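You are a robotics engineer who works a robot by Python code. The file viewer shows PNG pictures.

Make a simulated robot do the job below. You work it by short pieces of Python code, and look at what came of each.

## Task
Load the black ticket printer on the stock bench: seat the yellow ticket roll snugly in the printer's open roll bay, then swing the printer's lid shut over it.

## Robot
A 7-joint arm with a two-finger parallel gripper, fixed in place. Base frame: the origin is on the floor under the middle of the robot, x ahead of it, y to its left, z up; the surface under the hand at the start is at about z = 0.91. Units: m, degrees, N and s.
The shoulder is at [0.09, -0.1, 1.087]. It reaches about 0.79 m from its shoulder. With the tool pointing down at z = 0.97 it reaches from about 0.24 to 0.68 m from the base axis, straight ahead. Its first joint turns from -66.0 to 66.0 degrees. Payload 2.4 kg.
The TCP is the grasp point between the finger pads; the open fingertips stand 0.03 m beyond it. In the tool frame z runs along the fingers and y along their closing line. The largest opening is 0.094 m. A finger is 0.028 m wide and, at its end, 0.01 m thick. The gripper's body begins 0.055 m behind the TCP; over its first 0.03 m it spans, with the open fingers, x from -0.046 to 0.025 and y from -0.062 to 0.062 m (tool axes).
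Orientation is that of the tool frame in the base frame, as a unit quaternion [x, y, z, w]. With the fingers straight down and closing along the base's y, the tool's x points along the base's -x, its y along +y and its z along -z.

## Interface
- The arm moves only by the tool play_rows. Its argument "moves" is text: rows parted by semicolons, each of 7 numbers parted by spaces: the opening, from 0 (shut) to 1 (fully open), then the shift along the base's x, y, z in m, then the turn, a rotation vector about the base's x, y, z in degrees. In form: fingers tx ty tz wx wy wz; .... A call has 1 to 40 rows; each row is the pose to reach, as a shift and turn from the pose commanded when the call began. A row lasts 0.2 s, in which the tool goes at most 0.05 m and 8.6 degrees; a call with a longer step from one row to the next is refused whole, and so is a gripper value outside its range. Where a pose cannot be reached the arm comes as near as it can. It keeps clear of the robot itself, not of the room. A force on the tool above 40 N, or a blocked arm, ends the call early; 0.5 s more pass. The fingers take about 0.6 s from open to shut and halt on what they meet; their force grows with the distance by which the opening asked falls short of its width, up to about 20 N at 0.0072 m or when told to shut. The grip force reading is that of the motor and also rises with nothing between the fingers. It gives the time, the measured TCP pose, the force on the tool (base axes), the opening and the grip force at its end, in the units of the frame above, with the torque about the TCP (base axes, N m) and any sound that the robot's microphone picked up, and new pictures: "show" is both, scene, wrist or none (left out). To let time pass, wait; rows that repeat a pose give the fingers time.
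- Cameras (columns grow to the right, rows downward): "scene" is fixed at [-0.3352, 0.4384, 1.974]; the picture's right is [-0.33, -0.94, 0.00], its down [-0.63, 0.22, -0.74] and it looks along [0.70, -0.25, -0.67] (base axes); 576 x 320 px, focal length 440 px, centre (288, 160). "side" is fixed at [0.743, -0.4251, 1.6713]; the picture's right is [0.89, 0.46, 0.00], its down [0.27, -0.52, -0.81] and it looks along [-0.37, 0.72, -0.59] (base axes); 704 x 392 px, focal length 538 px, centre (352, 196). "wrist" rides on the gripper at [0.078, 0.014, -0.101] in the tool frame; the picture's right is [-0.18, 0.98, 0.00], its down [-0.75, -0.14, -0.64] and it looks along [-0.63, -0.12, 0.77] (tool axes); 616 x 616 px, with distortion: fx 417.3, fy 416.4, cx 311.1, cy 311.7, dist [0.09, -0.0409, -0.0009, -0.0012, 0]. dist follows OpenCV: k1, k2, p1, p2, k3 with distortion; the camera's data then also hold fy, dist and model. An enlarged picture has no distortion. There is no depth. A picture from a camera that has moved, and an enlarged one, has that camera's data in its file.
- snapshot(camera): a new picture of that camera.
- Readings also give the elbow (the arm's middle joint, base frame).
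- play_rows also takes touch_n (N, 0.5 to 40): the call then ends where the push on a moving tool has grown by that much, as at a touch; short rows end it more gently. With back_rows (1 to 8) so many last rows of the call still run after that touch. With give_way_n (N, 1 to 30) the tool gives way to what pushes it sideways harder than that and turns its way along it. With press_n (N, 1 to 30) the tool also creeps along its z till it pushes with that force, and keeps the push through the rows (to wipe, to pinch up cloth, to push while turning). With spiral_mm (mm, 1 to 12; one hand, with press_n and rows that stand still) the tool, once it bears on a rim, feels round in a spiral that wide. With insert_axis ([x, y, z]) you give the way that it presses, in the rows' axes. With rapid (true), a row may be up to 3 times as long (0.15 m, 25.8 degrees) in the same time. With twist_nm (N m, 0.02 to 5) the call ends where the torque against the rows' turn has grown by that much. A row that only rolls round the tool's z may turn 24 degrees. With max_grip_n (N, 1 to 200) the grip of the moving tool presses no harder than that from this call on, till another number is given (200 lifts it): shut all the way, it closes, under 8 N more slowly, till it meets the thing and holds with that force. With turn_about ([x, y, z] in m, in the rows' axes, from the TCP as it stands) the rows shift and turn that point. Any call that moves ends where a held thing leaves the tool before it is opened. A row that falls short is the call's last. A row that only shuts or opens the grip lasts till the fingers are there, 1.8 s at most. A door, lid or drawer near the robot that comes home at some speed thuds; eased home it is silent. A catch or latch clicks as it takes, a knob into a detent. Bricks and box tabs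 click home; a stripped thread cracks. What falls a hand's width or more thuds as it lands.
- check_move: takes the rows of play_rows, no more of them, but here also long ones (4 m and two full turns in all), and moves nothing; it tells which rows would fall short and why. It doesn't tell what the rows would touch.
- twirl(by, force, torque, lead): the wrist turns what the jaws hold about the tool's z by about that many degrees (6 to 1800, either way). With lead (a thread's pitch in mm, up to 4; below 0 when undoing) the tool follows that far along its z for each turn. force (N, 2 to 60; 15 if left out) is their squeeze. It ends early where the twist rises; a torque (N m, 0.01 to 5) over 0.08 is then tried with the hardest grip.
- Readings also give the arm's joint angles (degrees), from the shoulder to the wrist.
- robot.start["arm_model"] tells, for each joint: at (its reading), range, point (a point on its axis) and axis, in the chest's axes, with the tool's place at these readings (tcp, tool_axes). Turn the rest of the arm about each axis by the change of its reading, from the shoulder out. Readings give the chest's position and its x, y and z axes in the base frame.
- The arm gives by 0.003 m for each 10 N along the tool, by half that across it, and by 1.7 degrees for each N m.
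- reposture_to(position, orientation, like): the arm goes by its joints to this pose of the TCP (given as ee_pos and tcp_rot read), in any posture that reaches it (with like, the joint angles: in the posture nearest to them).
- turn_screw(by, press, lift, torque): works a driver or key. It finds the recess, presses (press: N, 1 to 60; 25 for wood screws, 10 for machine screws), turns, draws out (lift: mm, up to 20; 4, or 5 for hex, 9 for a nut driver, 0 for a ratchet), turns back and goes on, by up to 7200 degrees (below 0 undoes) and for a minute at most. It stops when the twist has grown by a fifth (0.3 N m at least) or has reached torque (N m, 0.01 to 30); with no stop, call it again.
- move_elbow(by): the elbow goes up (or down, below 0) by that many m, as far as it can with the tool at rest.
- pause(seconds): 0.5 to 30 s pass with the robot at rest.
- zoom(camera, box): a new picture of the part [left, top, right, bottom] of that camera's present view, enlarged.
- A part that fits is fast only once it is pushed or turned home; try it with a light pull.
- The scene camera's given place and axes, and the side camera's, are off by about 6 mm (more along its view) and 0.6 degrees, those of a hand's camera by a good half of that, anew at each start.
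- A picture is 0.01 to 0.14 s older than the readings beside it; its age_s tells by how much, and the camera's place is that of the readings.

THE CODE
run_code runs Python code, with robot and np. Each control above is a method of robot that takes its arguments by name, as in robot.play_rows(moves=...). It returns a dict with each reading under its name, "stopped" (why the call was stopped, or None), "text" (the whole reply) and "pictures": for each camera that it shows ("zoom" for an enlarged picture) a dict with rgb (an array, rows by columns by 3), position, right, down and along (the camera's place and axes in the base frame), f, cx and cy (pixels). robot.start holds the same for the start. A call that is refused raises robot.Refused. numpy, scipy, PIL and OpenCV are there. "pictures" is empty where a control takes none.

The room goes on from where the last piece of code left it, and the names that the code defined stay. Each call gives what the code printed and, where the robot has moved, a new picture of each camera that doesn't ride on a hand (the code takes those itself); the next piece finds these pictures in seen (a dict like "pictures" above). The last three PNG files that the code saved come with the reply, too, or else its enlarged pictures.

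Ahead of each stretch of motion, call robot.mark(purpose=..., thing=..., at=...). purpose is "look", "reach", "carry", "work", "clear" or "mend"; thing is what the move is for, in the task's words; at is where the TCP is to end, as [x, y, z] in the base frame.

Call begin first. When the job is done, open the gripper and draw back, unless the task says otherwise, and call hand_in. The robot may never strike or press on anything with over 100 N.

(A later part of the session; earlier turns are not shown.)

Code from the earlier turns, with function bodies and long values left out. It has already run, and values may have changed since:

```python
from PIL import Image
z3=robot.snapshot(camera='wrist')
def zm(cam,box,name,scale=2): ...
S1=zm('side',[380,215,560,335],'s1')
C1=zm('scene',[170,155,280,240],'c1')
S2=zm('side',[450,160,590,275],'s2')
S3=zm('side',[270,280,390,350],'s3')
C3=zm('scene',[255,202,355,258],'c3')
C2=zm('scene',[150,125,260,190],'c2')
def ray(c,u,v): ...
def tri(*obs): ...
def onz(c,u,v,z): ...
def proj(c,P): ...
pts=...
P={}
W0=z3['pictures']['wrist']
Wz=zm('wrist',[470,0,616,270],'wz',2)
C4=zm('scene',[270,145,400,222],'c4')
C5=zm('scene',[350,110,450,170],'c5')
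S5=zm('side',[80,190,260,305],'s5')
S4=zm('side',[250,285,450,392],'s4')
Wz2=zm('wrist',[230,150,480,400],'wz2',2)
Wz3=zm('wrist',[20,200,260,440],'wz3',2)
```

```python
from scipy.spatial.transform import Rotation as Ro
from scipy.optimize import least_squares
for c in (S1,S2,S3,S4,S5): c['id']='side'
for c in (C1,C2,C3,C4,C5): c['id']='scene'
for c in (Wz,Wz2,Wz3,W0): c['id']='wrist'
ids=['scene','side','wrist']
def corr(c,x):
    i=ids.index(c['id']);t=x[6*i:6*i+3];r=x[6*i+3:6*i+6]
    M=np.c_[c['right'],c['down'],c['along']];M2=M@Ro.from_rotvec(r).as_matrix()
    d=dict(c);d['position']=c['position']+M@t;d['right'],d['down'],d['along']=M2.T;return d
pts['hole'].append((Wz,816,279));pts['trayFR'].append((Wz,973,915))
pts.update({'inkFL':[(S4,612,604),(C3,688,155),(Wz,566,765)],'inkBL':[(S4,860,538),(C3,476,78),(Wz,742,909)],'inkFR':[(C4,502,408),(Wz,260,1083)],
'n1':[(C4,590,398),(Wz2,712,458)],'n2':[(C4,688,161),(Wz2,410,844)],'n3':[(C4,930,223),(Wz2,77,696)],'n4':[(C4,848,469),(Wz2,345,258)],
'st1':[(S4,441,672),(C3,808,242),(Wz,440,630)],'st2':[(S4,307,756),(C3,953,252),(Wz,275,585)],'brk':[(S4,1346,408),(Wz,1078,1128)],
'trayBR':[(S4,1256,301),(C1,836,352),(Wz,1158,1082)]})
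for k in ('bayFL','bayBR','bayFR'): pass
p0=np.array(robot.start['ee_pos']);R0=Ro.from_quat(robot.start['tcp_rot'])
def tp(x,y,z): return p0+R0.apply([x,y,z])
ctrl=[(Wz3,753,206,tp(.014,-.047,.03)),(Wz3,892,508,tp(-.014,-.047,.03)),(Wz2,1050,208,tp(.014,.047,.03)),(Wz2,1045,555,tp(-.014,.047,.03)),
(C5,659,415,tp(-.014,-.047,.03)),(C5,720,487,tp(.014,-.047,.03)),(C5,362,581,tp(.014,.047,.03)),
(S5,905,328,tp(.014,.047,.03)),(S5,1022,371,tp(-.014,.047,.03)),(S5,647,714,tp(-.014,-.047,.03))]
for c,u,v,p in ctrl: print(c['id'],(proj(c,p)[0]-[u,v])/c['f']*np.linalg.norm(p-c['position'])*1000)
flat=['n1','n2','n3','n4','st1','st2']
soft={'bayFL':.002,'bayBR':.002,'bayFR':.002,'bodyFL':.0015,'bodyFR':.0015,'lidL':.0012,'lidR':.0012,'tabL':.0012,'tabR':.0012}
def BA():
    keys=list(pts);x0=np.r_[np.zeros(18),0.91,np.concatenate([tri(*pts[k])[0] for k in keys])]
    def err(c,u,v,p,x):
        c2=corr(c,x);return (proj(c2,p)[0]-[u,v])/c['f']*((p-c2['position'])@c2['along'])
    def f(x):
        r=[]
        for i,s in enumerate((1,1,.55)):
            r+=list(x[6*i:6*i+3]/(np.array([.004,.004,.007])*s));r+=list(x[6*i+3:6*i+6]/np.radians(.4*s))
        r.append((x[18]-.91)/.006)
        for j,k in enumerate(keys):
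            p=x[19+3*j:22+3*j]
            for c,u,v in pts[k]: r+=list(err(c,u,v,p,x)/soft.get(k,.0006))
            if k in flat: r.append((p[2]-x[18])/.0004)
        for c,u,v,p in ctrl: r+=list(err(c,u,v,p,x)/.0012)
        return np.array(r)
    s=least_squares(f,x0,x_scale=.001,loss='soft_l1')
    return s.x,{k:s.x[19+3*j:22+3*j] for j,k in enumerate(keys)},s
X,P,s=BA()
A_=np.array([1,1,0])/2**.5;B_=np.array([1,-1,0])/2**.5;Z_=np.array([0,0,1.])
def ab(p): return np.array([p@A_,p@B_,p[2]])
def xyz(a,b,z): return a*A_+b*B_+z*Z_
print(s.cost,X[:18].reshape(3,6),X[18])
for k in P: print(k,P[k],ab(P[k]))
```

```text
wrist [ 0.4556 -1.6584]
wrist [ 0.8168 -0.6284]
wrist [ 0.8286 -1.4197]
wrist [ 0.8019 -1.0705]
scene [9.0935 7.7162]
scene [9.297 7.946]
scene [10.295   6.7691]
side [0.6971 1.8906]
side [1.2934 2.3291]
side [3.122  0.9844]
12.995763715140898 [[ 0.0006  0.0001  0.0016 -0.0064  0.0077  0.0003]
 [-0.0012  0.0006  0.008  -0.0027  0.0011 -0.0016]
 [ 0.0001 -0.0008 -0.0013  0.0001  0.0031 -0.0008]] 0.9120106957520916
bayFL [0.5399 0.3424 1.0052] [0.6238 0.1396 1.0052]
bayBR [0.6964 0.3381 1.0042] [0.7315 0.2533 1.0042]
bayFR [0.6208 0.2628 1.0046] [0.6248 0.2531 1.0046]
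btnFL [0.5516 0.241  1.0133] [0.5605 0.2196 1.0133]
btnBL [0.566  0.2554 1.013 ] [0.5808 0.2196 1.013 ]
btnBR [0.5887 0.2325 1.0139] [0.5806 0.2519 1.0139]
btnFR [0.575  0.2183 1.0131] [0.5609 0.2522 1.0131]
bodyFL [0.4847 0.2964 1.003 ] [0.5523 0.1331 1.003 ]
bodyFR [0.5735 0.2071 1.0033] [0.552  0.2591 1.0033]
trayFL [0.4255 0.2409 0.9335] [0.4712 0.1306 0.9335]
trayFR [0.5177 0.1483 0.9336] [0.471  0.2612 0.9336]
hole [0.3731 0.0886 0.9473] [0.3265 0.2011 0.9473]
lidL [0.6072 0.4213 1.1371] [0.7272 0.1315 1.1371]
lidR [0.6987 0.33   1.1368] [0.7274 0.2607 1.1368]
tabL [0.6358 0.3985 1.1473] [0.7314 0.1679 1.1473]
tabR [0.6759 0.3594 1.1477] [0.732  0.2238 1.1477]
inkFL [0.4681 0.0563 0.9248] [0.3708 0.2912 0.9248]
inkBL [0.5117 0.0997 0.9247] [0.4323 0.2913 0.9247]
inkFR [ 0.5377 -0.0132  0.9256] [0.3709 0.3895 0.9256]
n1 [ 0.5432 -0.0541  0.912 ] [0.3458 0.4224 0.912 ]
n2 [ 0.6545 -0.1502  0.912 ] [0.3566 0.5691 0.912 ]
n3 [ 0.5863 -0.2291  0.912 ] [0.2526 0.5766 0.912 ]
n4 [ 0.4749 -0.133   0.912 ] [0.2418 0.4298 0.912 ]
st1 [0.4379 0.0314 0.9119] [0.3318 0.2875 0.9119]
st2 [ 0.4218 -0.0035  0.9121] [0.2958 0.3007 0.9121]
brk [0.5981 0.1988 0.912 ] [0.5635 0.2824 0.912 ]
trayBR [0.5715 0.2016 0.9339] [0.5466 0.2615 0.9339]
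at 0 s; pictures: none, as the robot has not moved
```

```python
import cv2
from scipy.spatial import ConvexHull
def cylpts(c,ax,R,L,n=180):
    ax=ax/np.linalg.norm(ax);u=np.cross(ax,Z_);u/=np.linalg.norm(u);v=np.cross(ax,u);t=np.linspace(0,2*np.pi,n,endpoint=False)
    ring=R*(np.outer(np.cos(t),u)+np.outer(np.sin(t),v));return np.r_[c+ring-ax*L/2,c+ring+ax*L/2]
sil=[(S3,[(288,244),(586,176),(883,108),(940,195),(985,360),(1002,490),(990,559),(690,635),(385,711),(330,575),(290,380),(279,275)]),
(C3,[(412,142),(585,204),(758,267),(766,295),(745,385),(700,490),(668,536),(490,468),(317,402),(309,370),(330,275),(370,185)]),
(Wz,[(975,85),(880,125),(760,222),(680,330),(648,420),(660,455),(820,603),(975,738),(1030,748),(1130,715),(1220,650),(1005,97),(1120,225),(1225,345)])]
def sd(c,P3,q):
    h=ConvexHull(proj(c,P3));return (np.array(q)@h.equations[:,:2].T+h.equations[:,2]).max(1)/c['f']*((P3.mean(0)-c['position'])@c['along'])
def f(x):
    P3=cylpts(x[:3],np.array([np.cos(x[3]),np.sin(x[3]),0]),x[4],x[5])
    return np.concatenate([sd(corr(c,X),P3,q) for c,q in sil])*1000
s=least_squares(f,[.403,.119,.945,np.pi/4,.033,.085],x_scale=.001)
print(s.x,ab(s.x[:3]),np.degrees(s.x[3]),np.abs(s.fun).max());roll=s.x
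def onplane(c,u,v,n,d0):
    o,d=ray(c,u,v);return o+d*(d0-o@n)/(d@n)
s1=corr(S1,X);c1=corr(C1,X);s2=corr(S2,X);c2=corr(C2,X)
# floor corners assuming symmetry around b=0.196
for hw in (.048,.05,.052,.054,.056):
    print(hw,ab(onplane(s1,814,303,B_,.1962-hw)),ab(onplane(c1,454,248,B_,.1962+hw)),ab(onplane(s1,850,122,B_,.1962-hw)),ab(onplane(c1,436,135,B_,.1962+hw)))
print('lid bottom R',ab(onplane(s2,808,733,B_,.263)),'lid bottom L',ab(onplane(s2,539,428,B_,.129)),'lid top', ab(onplane(s2,556,70,B_,.129)),ab(onplane(s2,871,355,B_,.262)))
side=dict(robot.start['pictures']['side'],id='side');scene=dict(robot.start['pictures']['scene'],id='scene')
sd_=corr(side,X);sc_=corr(scene,X)
print('wall',ab(onz(s1,1090,505,.912)),ab(onz(s1,1310,780,.912)),ab(onz(c2,655,442,.912)),ab(onz(c2,1030,5,.912)))
print('scanner top FR',[ab(q) if i==0 else q for i,q in enumerate(tri((sd_,461,148),(c2,352,462)))],[ab(q) if i==0 else q for i,q in enumerate(tri((sd_,495,141),(c2,158,388)))])
print('shelf corner',[ab(q) if i==0 else q for i,q in enumerate(tri((sd_,447,48),(sc_,237,81)))])
C6=zm('scene',[100,0,400,200],'c6');S6=zm('side',[380,20,704,220],'s6')
```

```text
[0.4071 0.1226 0.9475 0.7874 0.0357 0.096 ] [0.3746 0.2012 0.9475] 45.11481614073585 0.8185991236643939
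0.048 [0.7252 0.1482 0.9302] [0.7249 0.2442 0.9326] [0.725  0.1482 1.0022] [0.7243 0.2442 1.0013]
0.05 [0.7267 0.1462 0.928 ] [0.7266 0.2462 0.93  ] [0.7265 0.1462 1.0002] [0.726  0.2462 0.9988]
0.052 [0.7282 0.1442 0.9258] [0.7282 0.2482 0.9273] [0.728  0.1442 0.9982] [0.7276 0.2482 0.9964]
0.054 [0.7297 0.1422 0.9236] [0.7299 0.2502 0.9247] [0.7295 0.1422 0.9963] [0.7293 0.2502 0.9939]
0.056 [0.7312 0.1402 0.9214] [0.7315 0.2522 0.9221] [0.731  0.1402 0.9943] [0.7309 0.2522 0.9915]
lid bottom R [0.7422 0.263  1.0125] lid bottom L [0.7422 0.129  1.01  ] lid top [0.7248 0.129  1.1353] [0.7311 0.262  1.1368]
wall [0.7716 0.233  0.912 ] [0.7715 0.3393 0.912 ] [0.7718 0.3395 0.912 ] [0.7723 0.6147 0.912 ]
scanner top FR [array([0.6703, 0.0844, 1.1673]), [np.float64(0.0014924150896002254), np.float64(0.0014924150896001719)]] [array([0.7362, 0.0856, 1.1691]), [np.float64(0.0009775704190595367), np.float64(0.0009775704190595725)]]
shelf corner [array([0.5552, 0.2046, 1.4086]), [np.float64(0.0006422519698531196), np.float64(0.0006422519698531782)]]
c6 (640, 1152, 3) 1406.8 697.6 512.0
s6 (784, 1408, 3) 2111.0 28.2 690.0
at 0 s; pictures: c6.png, s6.png
```

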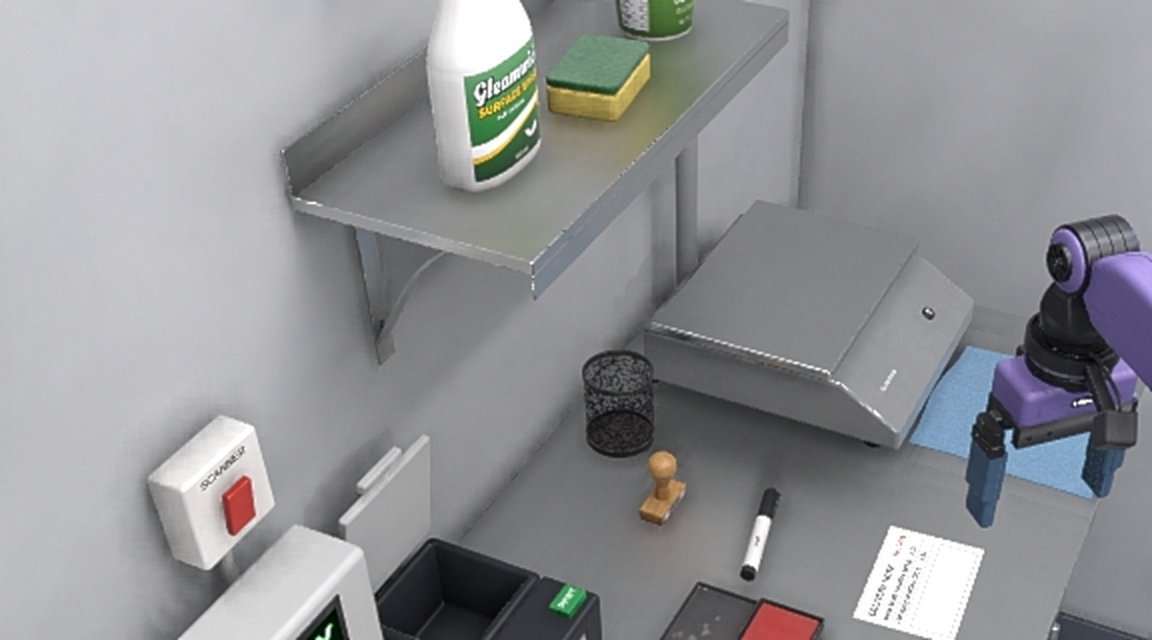

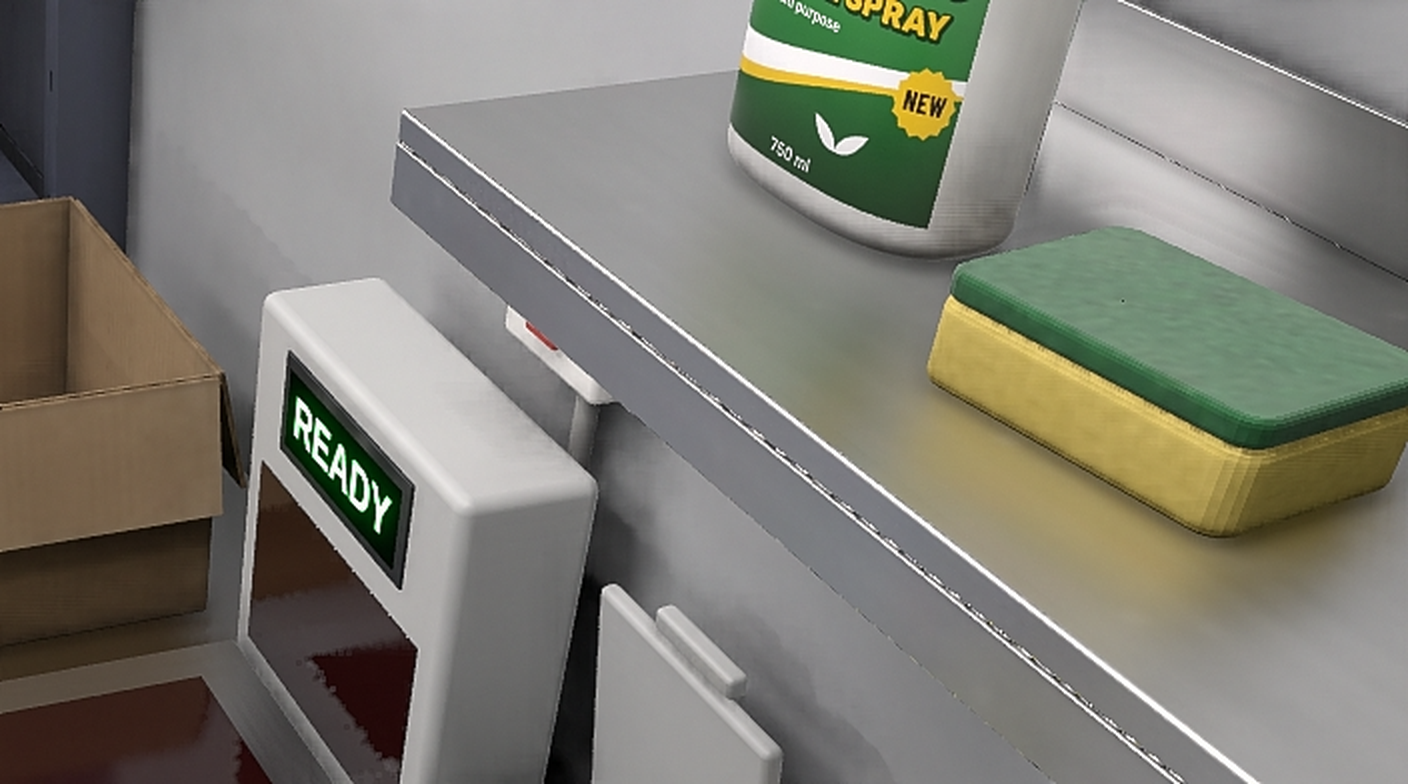

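```python
def gam(c,name,g=.55):
    Image.fromarray((255*(c['rgb']/255.)**g).astype(np.uint8)).save(name+'.png')
S7=zm('side',[428,224,546,290],'s7');S7['id']='side';gam(S7,'s7')
C7=zm('scene',[165,160,261,213],'c7');C7['id']='scene';gam(C7,'c7')
S8=zm('side',[440,255,558,325],'s8');S8['id']='side';gam(S8,'s8')
```

```text
s7 (784, 1408, 3) 6396.8 -899.6 -332.6
c7 (640, 1152, 3) 5275.2 1476.0 2.0
s8 (784, 1408, 3) 6031.2 -942.4 -660.8
at 0 s; pictures: s7.png, c7.png, s8.png
```

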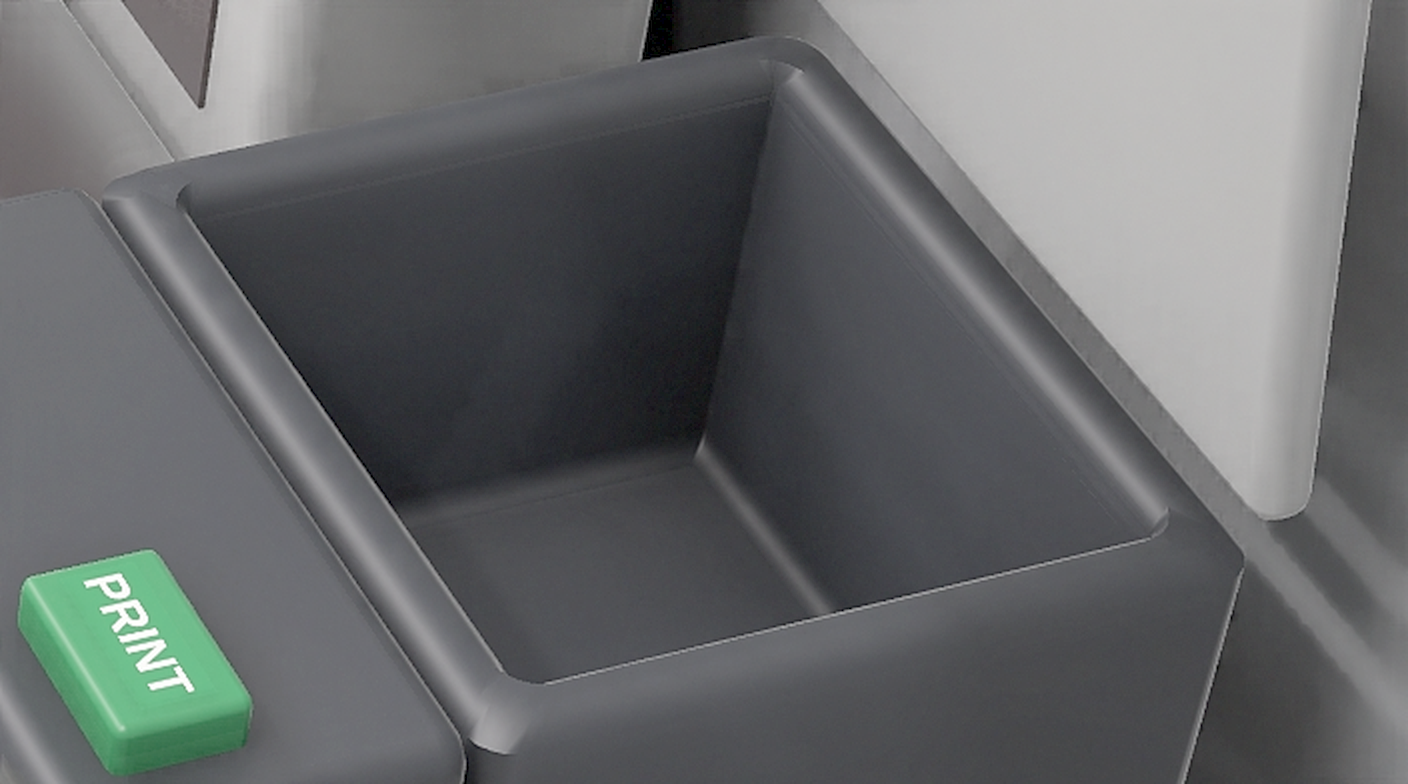

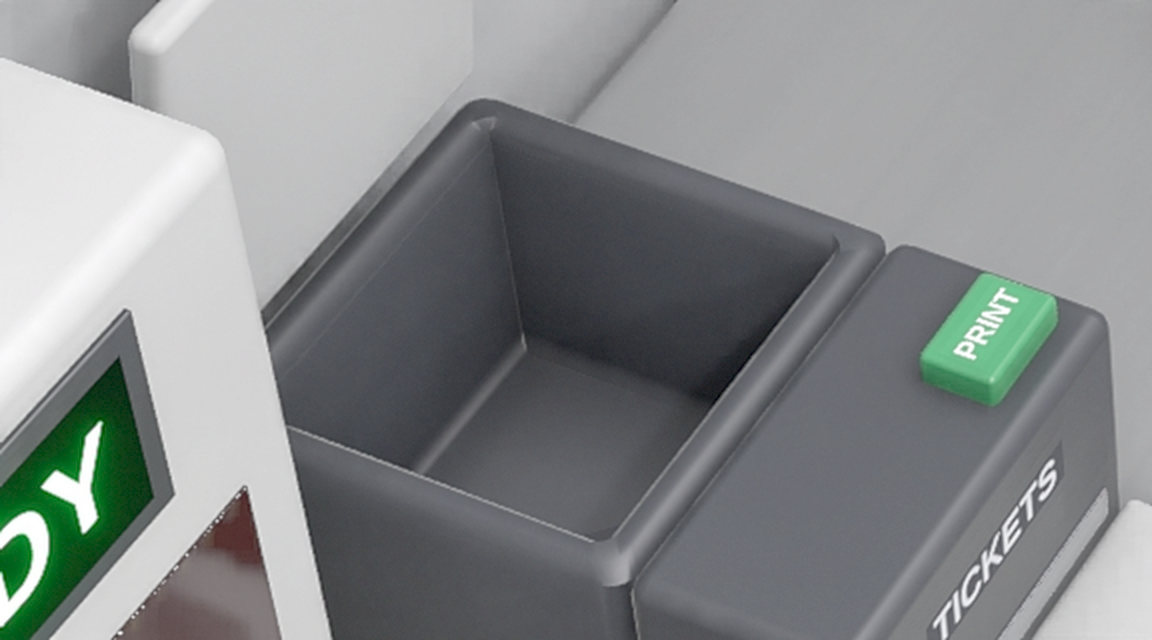

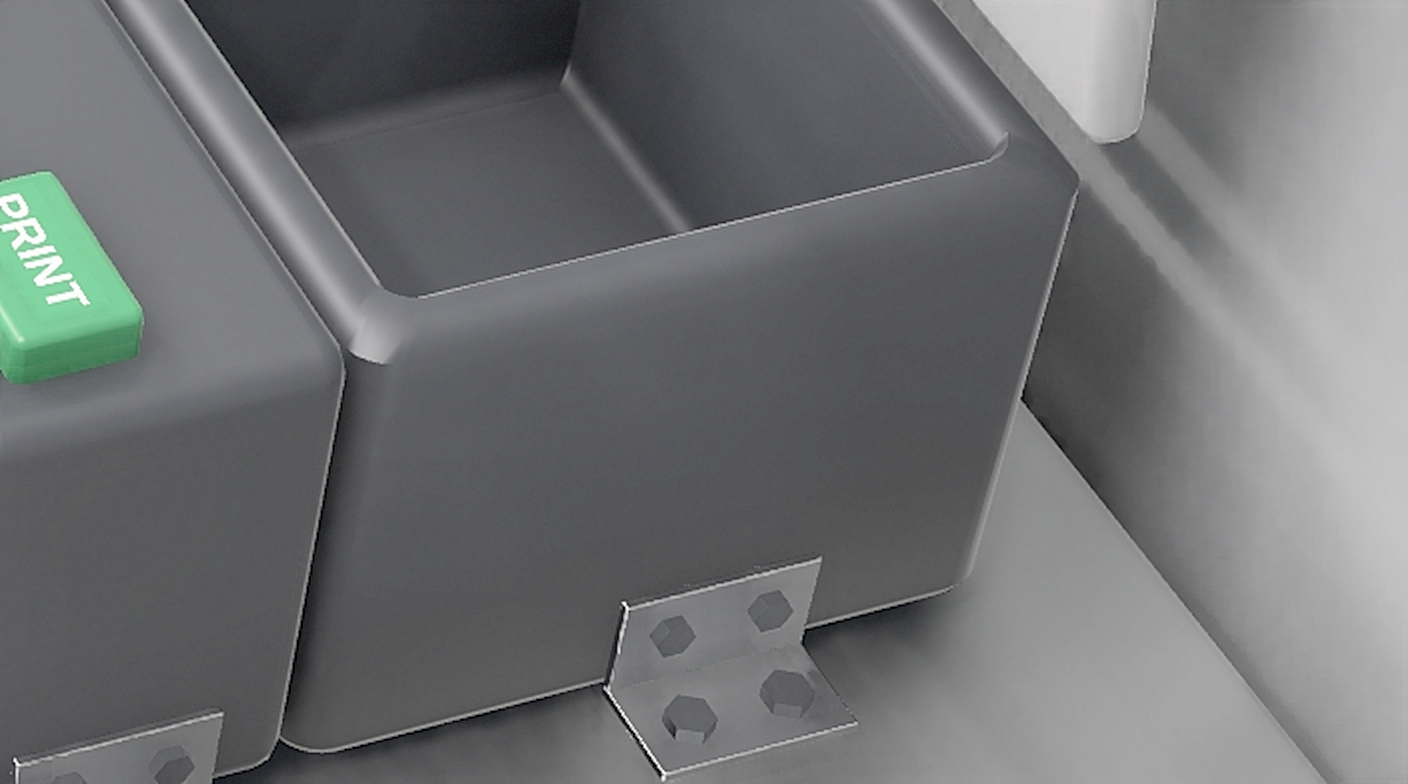

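```python
pts['bayFL']=[(S7,188,184),(C7,612,537)];pts['bayBR']=[(S7,1167,508),(C7,484,119)];pts['bayFR']=[(S7,505,672),(C7,833,237)]
for k in ('bayFL','bayBR','bayFR'): soft[k]=.001
X,P,s=BA();print(s.cost)
for k in ('bayFL','bayBR','bayFR','hole'): print(k,ab(P[k]))
s7=corr(S7,X);c7=corr(C7,X);s8=corr(S8,X)
obs=[(s7,'a0',[(200,232),(350,447),(500,665)]),(s7,'b1',[(545,684),(1150,538)]),(s7,'b0',[(175,161),(645,60)]),(s7,'a1',[(850,82),(1230,535)]),
(c7,'b0',[(288,427),(595,541)]),(c7,'a0',[(615,533),(832,258)]),(c7,'b1',[(570,122),(870,229)]),(c7,'a1',[(455,118),(270,318)])]
for c,k,q in obs: print(c['id'],k,[ab(onz(c,u,v,1.004)) for u,v in q], ab(ray(c,*q[0])[1]))
print('bracket',ab(onz(s8,665,779,.912)),ab(onz(s8,857,726,.912)),ab(onz(s8,604,690,.912)))
print('outer vert edge',ab(onplane(s8,1075,200,B_,.259)),ab(onplane(s8,972,575,B_,.259)),ab(onplane(s8,344,375,B_,.259)),ab(onplane(s8,281,735,B_,.259)))
for hw in (.054,.055,.056):
    print(hw,ab(onplane(s7,770,98,B_,.1962-hw)),ab(onplane(c7,493,150,B_,.1962+hw)),ab(onplane(s7,708,440,B_,.1962-hw)),ab(onplane(c7,522,335,B_,.1962+hw)))
c6=corr(dict(C6,id='scene'),X)
print('bracket foot',ab(onplane(c6,381,363,A_,.772)),ab(onplane(c6,395,350,A_,.772)),'shelf lip',ab(onplane(c6,535,297,A_,.555)),'switch',ab(onplane(c6,222,417,A_,.772)),ab(onplane(c6,274,500,A_,.74)))
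```

```text
16.31873514680318
bayFL [0.6241 0.1406 1.0071]
bayBR [0.732  0.2511 1.0066]
bayFR [0.6244 0.2517 1.007 ]
hole [0.3264 0.2012 0.9474]
side a0 [array([0.624 , 0.1482, 1.004 ]), array([0.624 , 0.1998, 1.004 ]), array([0.6238, 0.2481, 1.004 ])] [ 0.3889 -0.6559 -0.6469]
side b1 [array([0.6281, 0.2535, 1.004 ]), array([0.7283, 0.2537, 1.004 ])] [ 0.4192 -0.5899 -0.6901]
side b0 [array([0.6277, 0.1313, 1.004 ]), array([0.7115, 0.1315, 1.004 ])] [ 0.3878 -0.6642 -0.6391]
side a1 [array([0.7404, 0.1466, 1.004 ]), array([0.74  , 0.2567, 1.004 ])] [ 0.4785 -0.6259 -0.6159]
scene b0 [array([0.7166, 0.1387, 1.004 ]), array([0.6275, 0.1394, 1.004 ])] [ 0.477   0.5071 -0.7179]
scene a0 [array([0.6245, 0.1437, 1.004 ]), array([0.6244, 0.2479, 1.004 ])] [ 0.4208  0.5259 -0.7392]
scene b1 [array([0.7123, 0.2618, 1.004 ]), array([0.6209, 0.2613, 1.004 ])] [ 0.4522  0.571  -0.6852]
scene a1 [array([0.7405, 0.25  , 1.004 ]), array([0.7423, 0.1681, 1.004 ])] [ 0.47    0.5602 -0.6821]
bracket [0.6699 0.2834 0.912 ] [0.7051 0.2831 0.912 ] [0.6699 0.2639 0.912 ]
outer vert edge [0.742  0.259  0.9962] [0.742  0.259  0.9101] [0.6133 0.259  0.9972] [0.6137 0.259  0.9154]
0.054 [0.729  0.1422 1.    ] [0.7299 0.2502 0.9965] [0.7304 0.1422 0.9244] [0.7307 0.2502 0.9254]
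0.055 [0.7298 0.1412 0.9991] [0.7307 0.2512 0.9953] [0.7312 0.1412 0.9233] [0.7315 0.2512 0.9241]
0.056 [0.7305 0.1402 0.9981] [0.7315 0.2522 0.994 ] [0.7319 0.1402 0.9223] [0.7324 0.2522 0.9228]
bracket foot [0.772  0.27   1.2014] [0.772  0.2924 1.2013] shelf lip [0.555  0.2003 1.3788] switch [0.772  0.0745 1.2802] [0.74   0.0741 1.2055]
at 0 s; pictures: none, as the robot has not moved
```

```python
from scipy.spatial.transform import Slerp
from scipy.interpolate import PchipInterpolator
def Rt(th,yaw=45):
    # fingers tilted by th toward the wall, closing along the bench
    return Ro.from_euler('z',yaw,degrees=True)*Ro.from_euler('y',-th,degrees=True)*Ro.from_quat([0,1,0,0])
print(Rt(15).as_matrix())
cur={'p':p0.copy(),'R':R0,'g':1.0}
def rows(poses,base=None):
    base=base or cur
    return '; '.join(' '.join('%.5f'%v for v in [g,*(p-base['p']),*(R*base['R'].inv()).as_rotvec(degrees=True)]) for g,p,R in poses)
rc=roll[:3].copy();TH=15;D=.018
zt=Rt(TH).apply([0,0,1])
grasp=rc-D*zt
hover=xyz(.677,.196,1.053)-D*zt;seat=xyz(.678,.196,.9597)-D*zt
plan=[(1,grasp+[0,0,.09],Rt(TH)),(1,grasp,Rt(TH)),(1,grasp+[0,0,.12],Rt(TH)),(1,hover,Rt(TH)),(1,seat,Rt(TH)),(1,hover,Rt(TH)),
(1,xyz(.69,.196,1.19),Rt(40)),(1,xyz(.731,.196,1.146)-.03*Rt(40).apply([0,0,1]),Rt(40)),(1,xyz(.65,.196,1.11)-.03*Rt(35).apply([0,0,1]),Rt(35)),(1,xyz(.606,.196,1.02)-.03*Rt(30).apply([0,0,1]),Rt(30))]
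print(robot.check_move(moves=rows(plan))['text'])
# lid fit: rounded boxes from silhouettes
def rbox(c,ang,hu,hb,hn,r):
    u=-np.cos(ang)*A_+np.sin(ang)*Z_;n=np.sin(ang)*A_+np.cos(ang)*Z_
    k=np.arange(400)+.5;ph=np.arccos(1-2*k/400);t=np.pi*(1+5**.5)*k;sp=np.c_[np.cos(t)*np.sin(ph),np.sin(t)*np.sin(ph),np.cos(ph)]*r
    return np.concatenate([c+i*(hu-r)*u+j*(hb-r)*B_+l*(hn-r)*n+sp for i in(-1,1) for j in(-1,1) for l in(-1,1)])
s2=corr(S2,X);c2=corr(C2,X)
ls=[(s2,[(555,80),(547,250),(539,420),(600,503),(700,618),(790,724),(808,733),(827,718),(849,540),(871,358),(862,340),(820,298),(620,100),(585,65),(570,62)]),
(c2,[(289,378),(291,420),(296,362),(340,318),(500,153),(545,110),(556,107),(568,118),(569,260),(570,400),(500,477),(410,578)])]
f=lambda x:np.concatenate([sd(c,rbox(xyz(*x[:3]),*x[3:]),q) for c,q in ls])*1000
s=least_squares(f,[.735,.196,1.074,1.43,.065,.067,.005,.003],x_scale=.001);lid=s.x;print('lid',lid,np.degrees(lid[3]),np.abs(s.fun).max())
S9=zm('side',[470,150,588,216],'s9');S9['id']='side'
C9=zm('scene',[145,125,241,178],'c9');C9['id']='scene'
```

```text
[[-0.683  -0.7071  0.183 ]
 [-0.683   0.7071  0.183 ]
 [-0.2588  0.     -0.9659]]
every row is in reach
lid [0.7361 0.1958 1.0747 1.4323 0.0653 0.0676 0.0051 0.0051] 82.06659754494773 0.8774113008458019
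s9 (784, 1408, 3) 6396.8 -1398.6 546.4
c9 (640, 1152, 3) 5275.2 1716.0 422.0
at 0 s; pictures: scene, side, s9.png, c9.png
```

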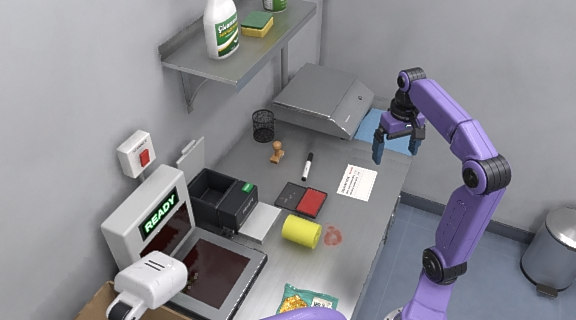

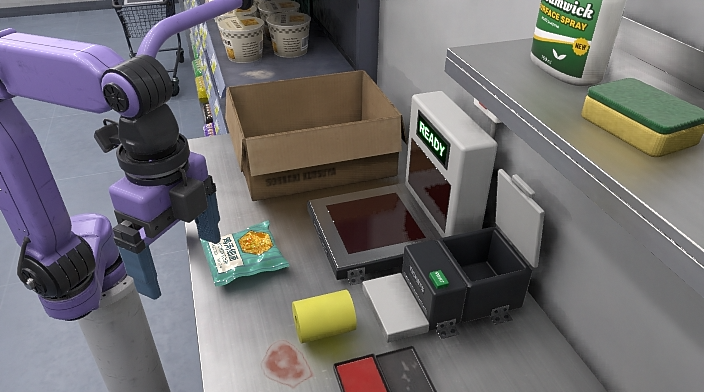

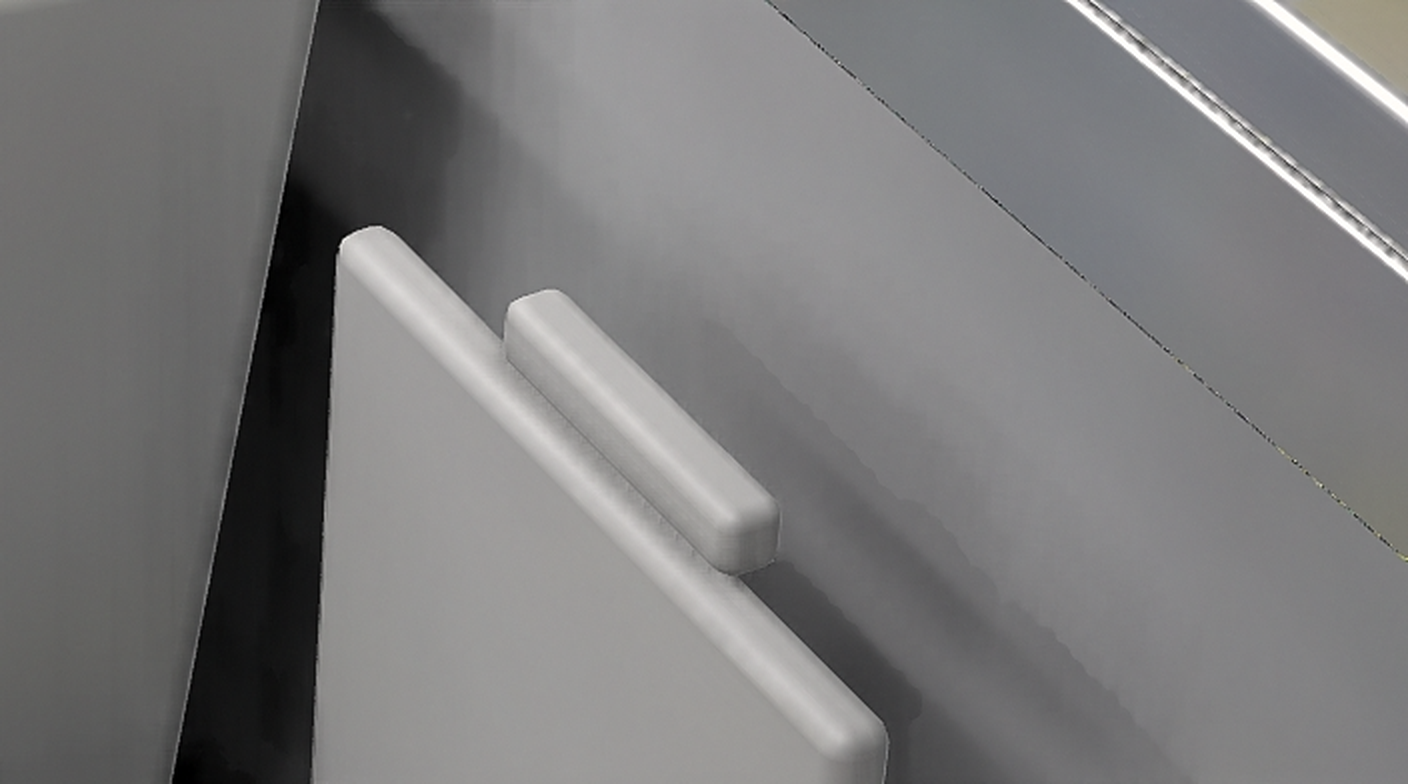

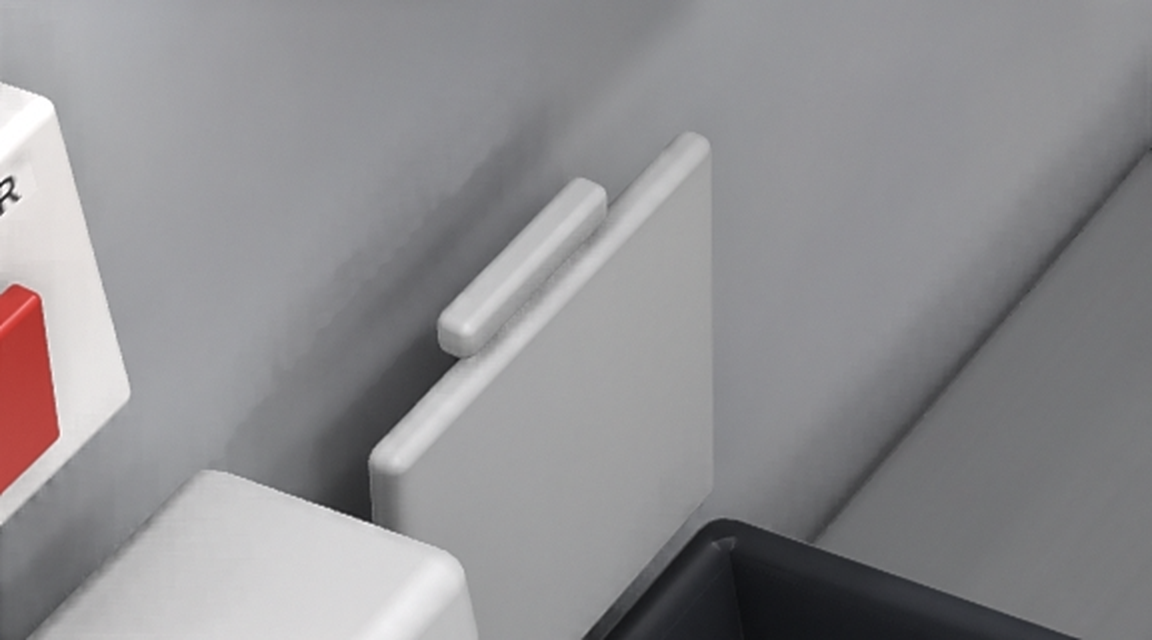

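```python
s9=corr(S9,X);c9=corr(C9,X)
ts=[(S9,[(504,350),(506,312),(516,299),(548,289),(562,294),(670,398),(772,497),(779,515),(777,555),(765,568),(735,575),(718,566)]),
(C9,[(438,322),(440,343),(462,357),(446,310),(510,246),(574,181),(583,178),(602,186),(606,196),(606,213)])]
f=lambda x:np.concatenate([sd(corr(c,X),rbox(xyz(*x[:3]),lid[3],*x[3:]),q) for c,q in ts])*1000
s=least_squares(f,[.732,.196,1.144,.006,.03,.005,.002],x_scale=.001);tab=s.x;print('tab',tab,np.abs(s.fun).max())
from math import comb
def bez(cp,t):
    n=len(cp)-1;return sum(comb(n,i)*t**i*(1-t)**(n-i)*np.array(c) for i,c in enumerate(cp))
def ease(n):
    t=np.arange(1,n+1)/n;return .5-.5*np.cos(np.pi*t)
def along(curve,n):
    tt=np.linspace(0,1,400);Q=np.array([curve(t) for t in tt]);L=np.r_[0,np.cumsum(np.linalg.norm(np.diff(Q,axis=0),axis=1))]
    return [(e,curve(np.interp(e*L[-1],L,tt))) for e in ease(n)]
def sl(Ra,Rb,t): return Slerp([0,1],Ro.concatenate([Ra,Rb]))(float(np.clip(t,0,1)))
def play(poses,**k):
    global last
    r=robot.play_rows(moves=rows(poses),**k);last=r;print(r['text'])
    g,p,R=poses[-1]
    if r['stopped']: cur.update(p=np.array(r['ee_pos']),R=Ro.from_quat(r['tcp_rot']),g=g)
    else: cur.update(p=np.array(p),R=R,g=g)
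    print('ab',ab(np.array(r['ee_pos'])),'cmd',ab(p),'rot err',(Ro.from_quat(r['tcp_rot'])*R.inv()).as_rotvec(degrees=True))
    return r
pre=grasp+[0,0,.075]
path=[(1,p,sl(R0,Rt(TH),e)) for e,p in along(lambda t:bez([p0,pre+[0,0,.10],pre],t),12)]
print(robot.check_move(moves=rows(path))['text'])
robot.mark(purpose='reach',thing='yellow ticket roll',at=grasp.tolist())
r=play(path,show='wrist')
W1=dict(r['pictures']['wrist'],id='wrist');Image.fromarray(W1['rgb']).resize((1232,1232),Image.LANCZOS).save('w1.png')
pose1=(np.array(r['ee_pos']),Ro.from_quat(r['tcp_rot']))
S10=zm('side',[230,230,420,350],'s10');S10['id']='side'
C10=zm('scene',[240,170,370,255],'c10');C10['id']='scene'
```

```text
tab [0.7325 0.1962 1.144  0.0058 0.0299 0.0046 0.0029] 0.4527318656054009
every row is in reach
clock: 2.9
ee_pos: [0.403, 0.1185, 1.0378]
tcp_rot: [-0.382, 0.915, 0.051, 0.119]
force: [-0.4, 0.6, 0.0]
torque: [0.0, -0.07, 0.02]
gripper_width: 0.094
grasp_force: 0.0
joint angles: [32.6, -63.9, 12.4, 122.0, 6.9, 31.5, -19.3]
elbow: [0.1864, -0.0238, 1.3983]
joints allow a turn about the tool's z of: [220.0, -150.0]
chest position: [0.0004, 0.0008, 1.1202]
chest axes: [[1.0, 0.0, 0.0], [0.0, 1.0, 0.0], [0.0, 0.0, 1.0]]
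ab [0.3688 0.2012 1.0378] cmd [0.3699 0.2012 1.0399] rot err [0.0108 0.1843 0.3379]
s10 (784, 1408, 3) 3518.2 880.4 -222.2
c10 (640, 1152, 3) 3310.0 448.0 -75.2
at 3 s; pictures: scene, side, w1.png, s10.png, c10.png
```

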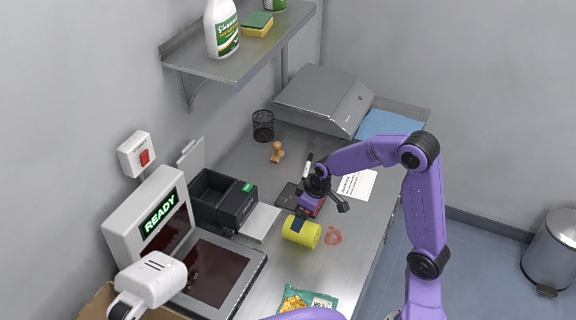

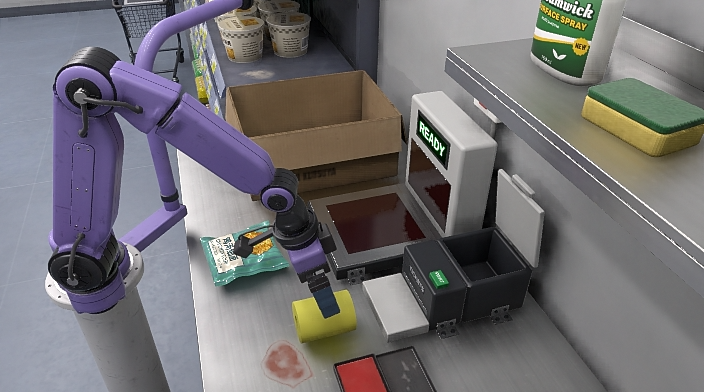

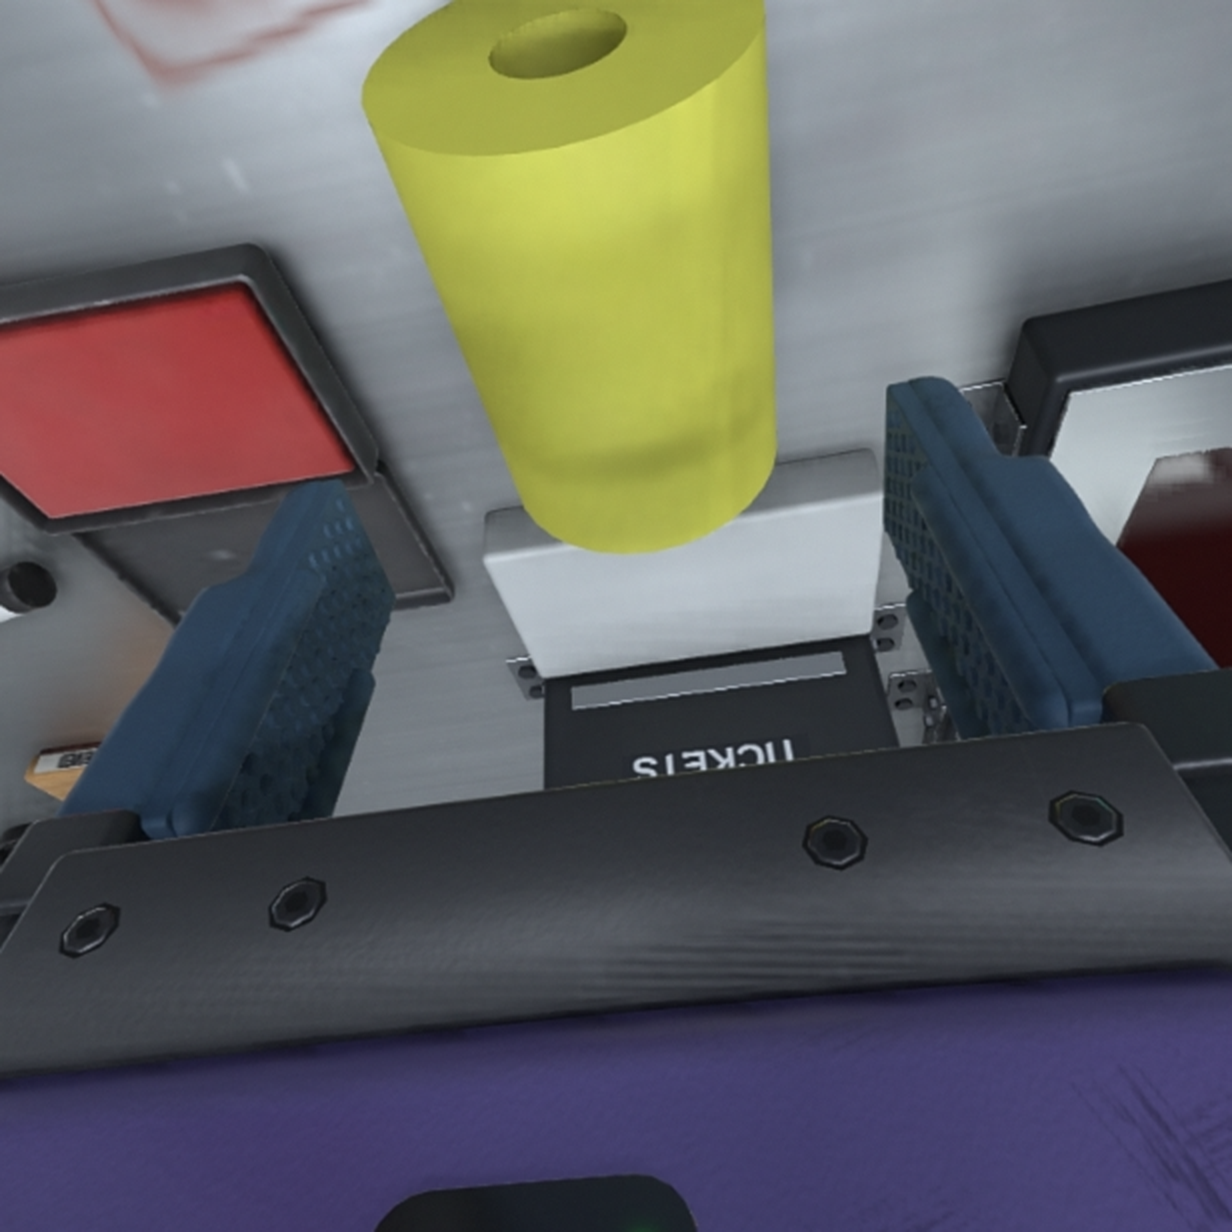

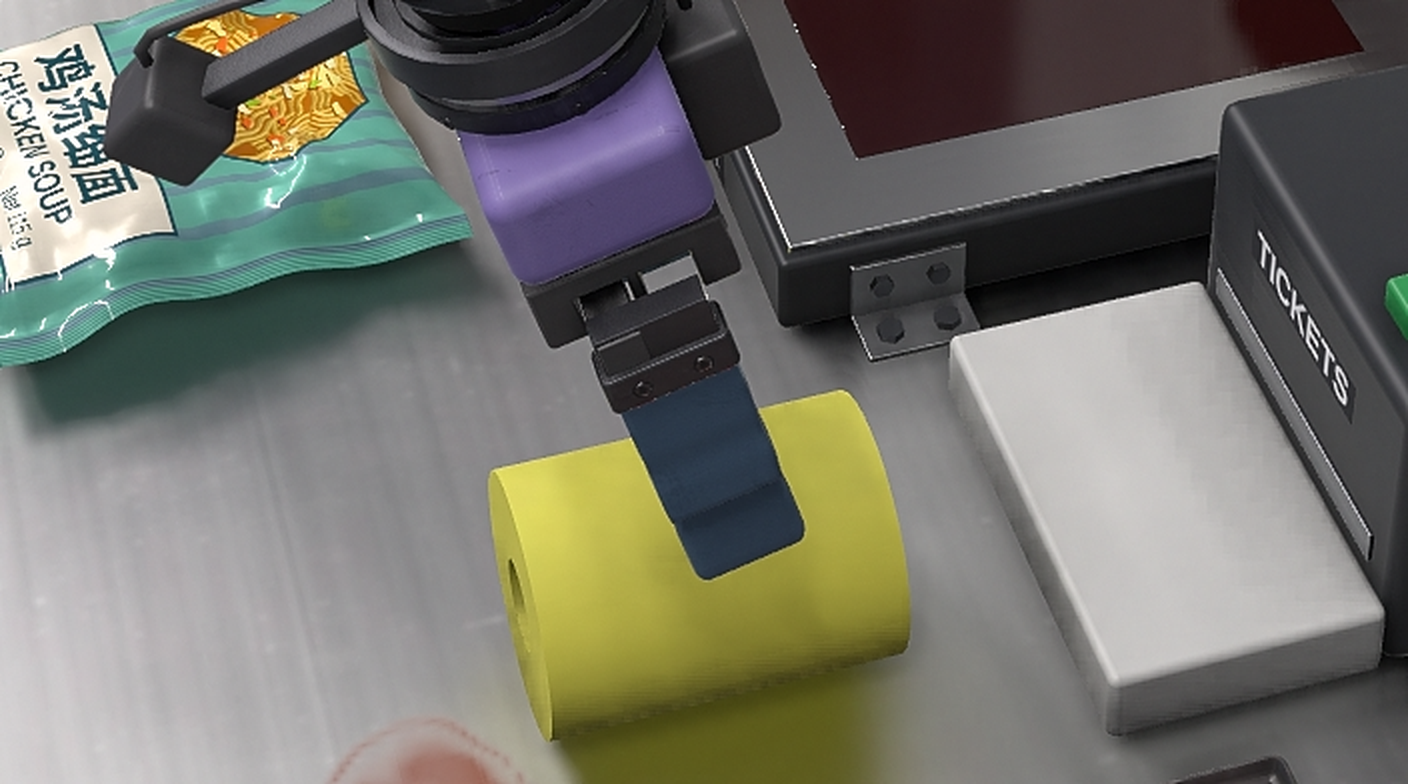

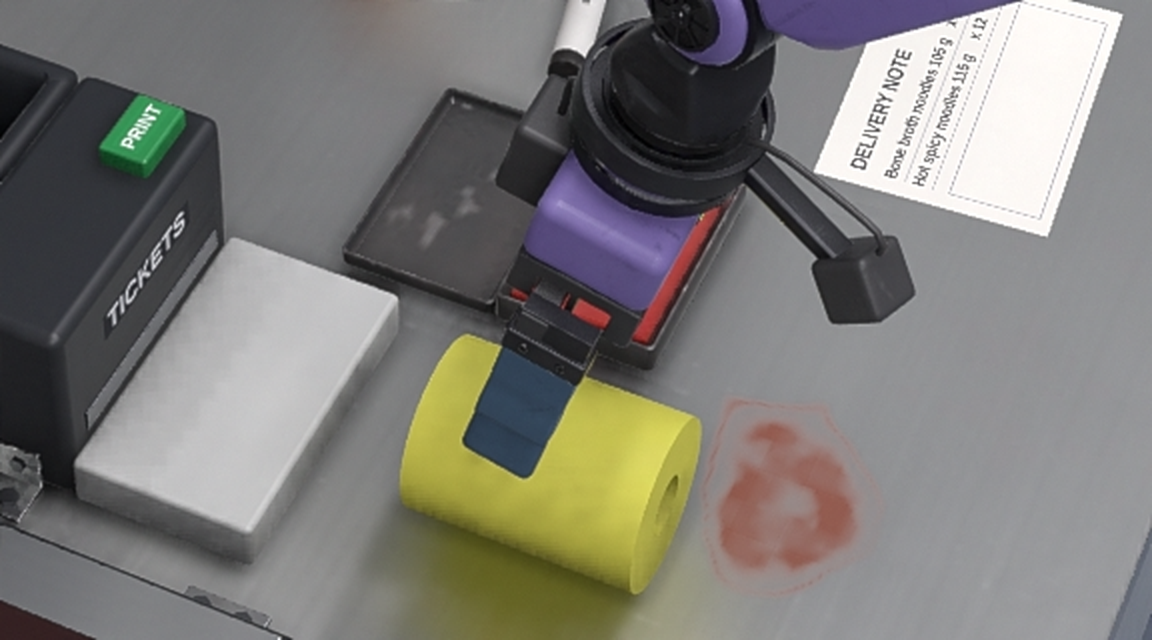

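```python
add={'hole':(558,43),'inkFL':(243,285),'inkBL':(356,470),'trayFR':(487,561),'trayBR':(541,677),'st1':(170,88),'brk':(506,661)}
w1=corr(W1,X)
for k,(u,v) in add.items():
    print(k,(proj(w1,P[k])[0]-[u/2,v/2])/417*np.linalg.norm(P[k]-w1['position'])*1000)
    pts[k].append((W1,u/2,v/2))
pts['inkBR']=[(C4,357,361),(W1,52/2,520/2)]
X,P,s=BA();print(s.cost,X[:18].reshape(3,6),X[18])
for k in ('bayFL','bayBR','bayFR','hole','trayFR','trayFL','lidL','lidR'): print(k,ab(P[k]))
def fitroll(sil,x0):
    def f(x):
        P3=cylpts(x[:3],np.array([np.cos(x[3]),np.sin(x[3]),0]),x[4],x[5])
        return np.concatenate([sd(corr(c,X),P3,q) for c,q in sil])*1000
    return least_squares(f,x0,x_scale=.001).x
roll=fitroll(sil,roll);print(ab(roll[:3]),roll[3:])
def intool(c,u,v,pose,y):
    n=pose[1].apply([0,1,0]);p=onplane(corr(c,X),u,v,n,pose[0]@n+y);return pose[1].inv().apply(p-pose[0])
print(intool(S10,701,582,pose1,-.055),intool(S10,806,541,pose1,-.055),intool(C10,461,445,pose1,.055),intool(C10,530,480,pose1,.055))
print(robot.snapshot(camera='wrist')['text'])
```

```text
hole [-1.3106 -3.1769]
inkFL [-3.269  -1.2075]
inkBL [-2.9634 -1.3097]
trayFR [-1.7588 -2.1543]
trayBR [-0.9778 -1.6066]
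st1 [-4.3696 -4.7067]
brk [-1.5375 -1.7621]
21.546625410067215 [[ 0.0007 -0.0003 -0.0048 -0.0062  0.006   0.0032]
 [-0.0011  0.0011  0.0046  0.      0.0019 -0.0053]
 [-0.0002 -0.0007 -0.003  -0.0003  0.0058  0.002 ]] 0.910959474085211
bayFL [0.6271 0.1387 1.0082]
bayBR [0.7355 0.2498 1.008 ]
bayFR [0.6274 0.2504 1.008 ]
hole [0.3282 0.1998 0.9468]
trayFR [0.4735 0.26   0.9339]
trayFL [0.4737 0.1287 0.9338]
lidL [0.7299 0.1297 1.1395]
lidR [0.7302 0.2595 1.139 ]
[0.3766 0.1997 0.9472] [0.7874 0.0359 0.0964]
[ 0.0137 -0.055   0.0302] [-0.0137 -0.055   0.0317] [-0.015   0.055   0.0313] [0.0133 0.055  0.0295]
taken
at 3 s; pictures: none, as the robot has not moved
```

```python
r=robot.snapshot(camera='wrist');print({k:v for k,v in r.items() if k not in('pictures','text')})
print(r['pictures']['wrist']['position'],W1['position'],r['pictures']['wrist']['along'],W1['along'])
W2=zm('wrist',[0,0,340,340],'w2');W2['id']='wrist'
W3=zm('wrist',[220,150,480,410],'w3');W3['id']='wrist'
```

```text
{'stopped': None, 'taken': ''}
[0.3224 0.0573 1.1167] [0.3224 0.0573 1.1167] [ 0.6512  0.4879 -0.5811] [ 0.6512  0.4879 -0.5811]
w2 (1232, 1232, 3) 1561.0 1122.2 1125.8
w3 (1232, 1232, 3) 1993.4 433.8 763.4
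at 3 s; pictures: w2.png, w3.png
```

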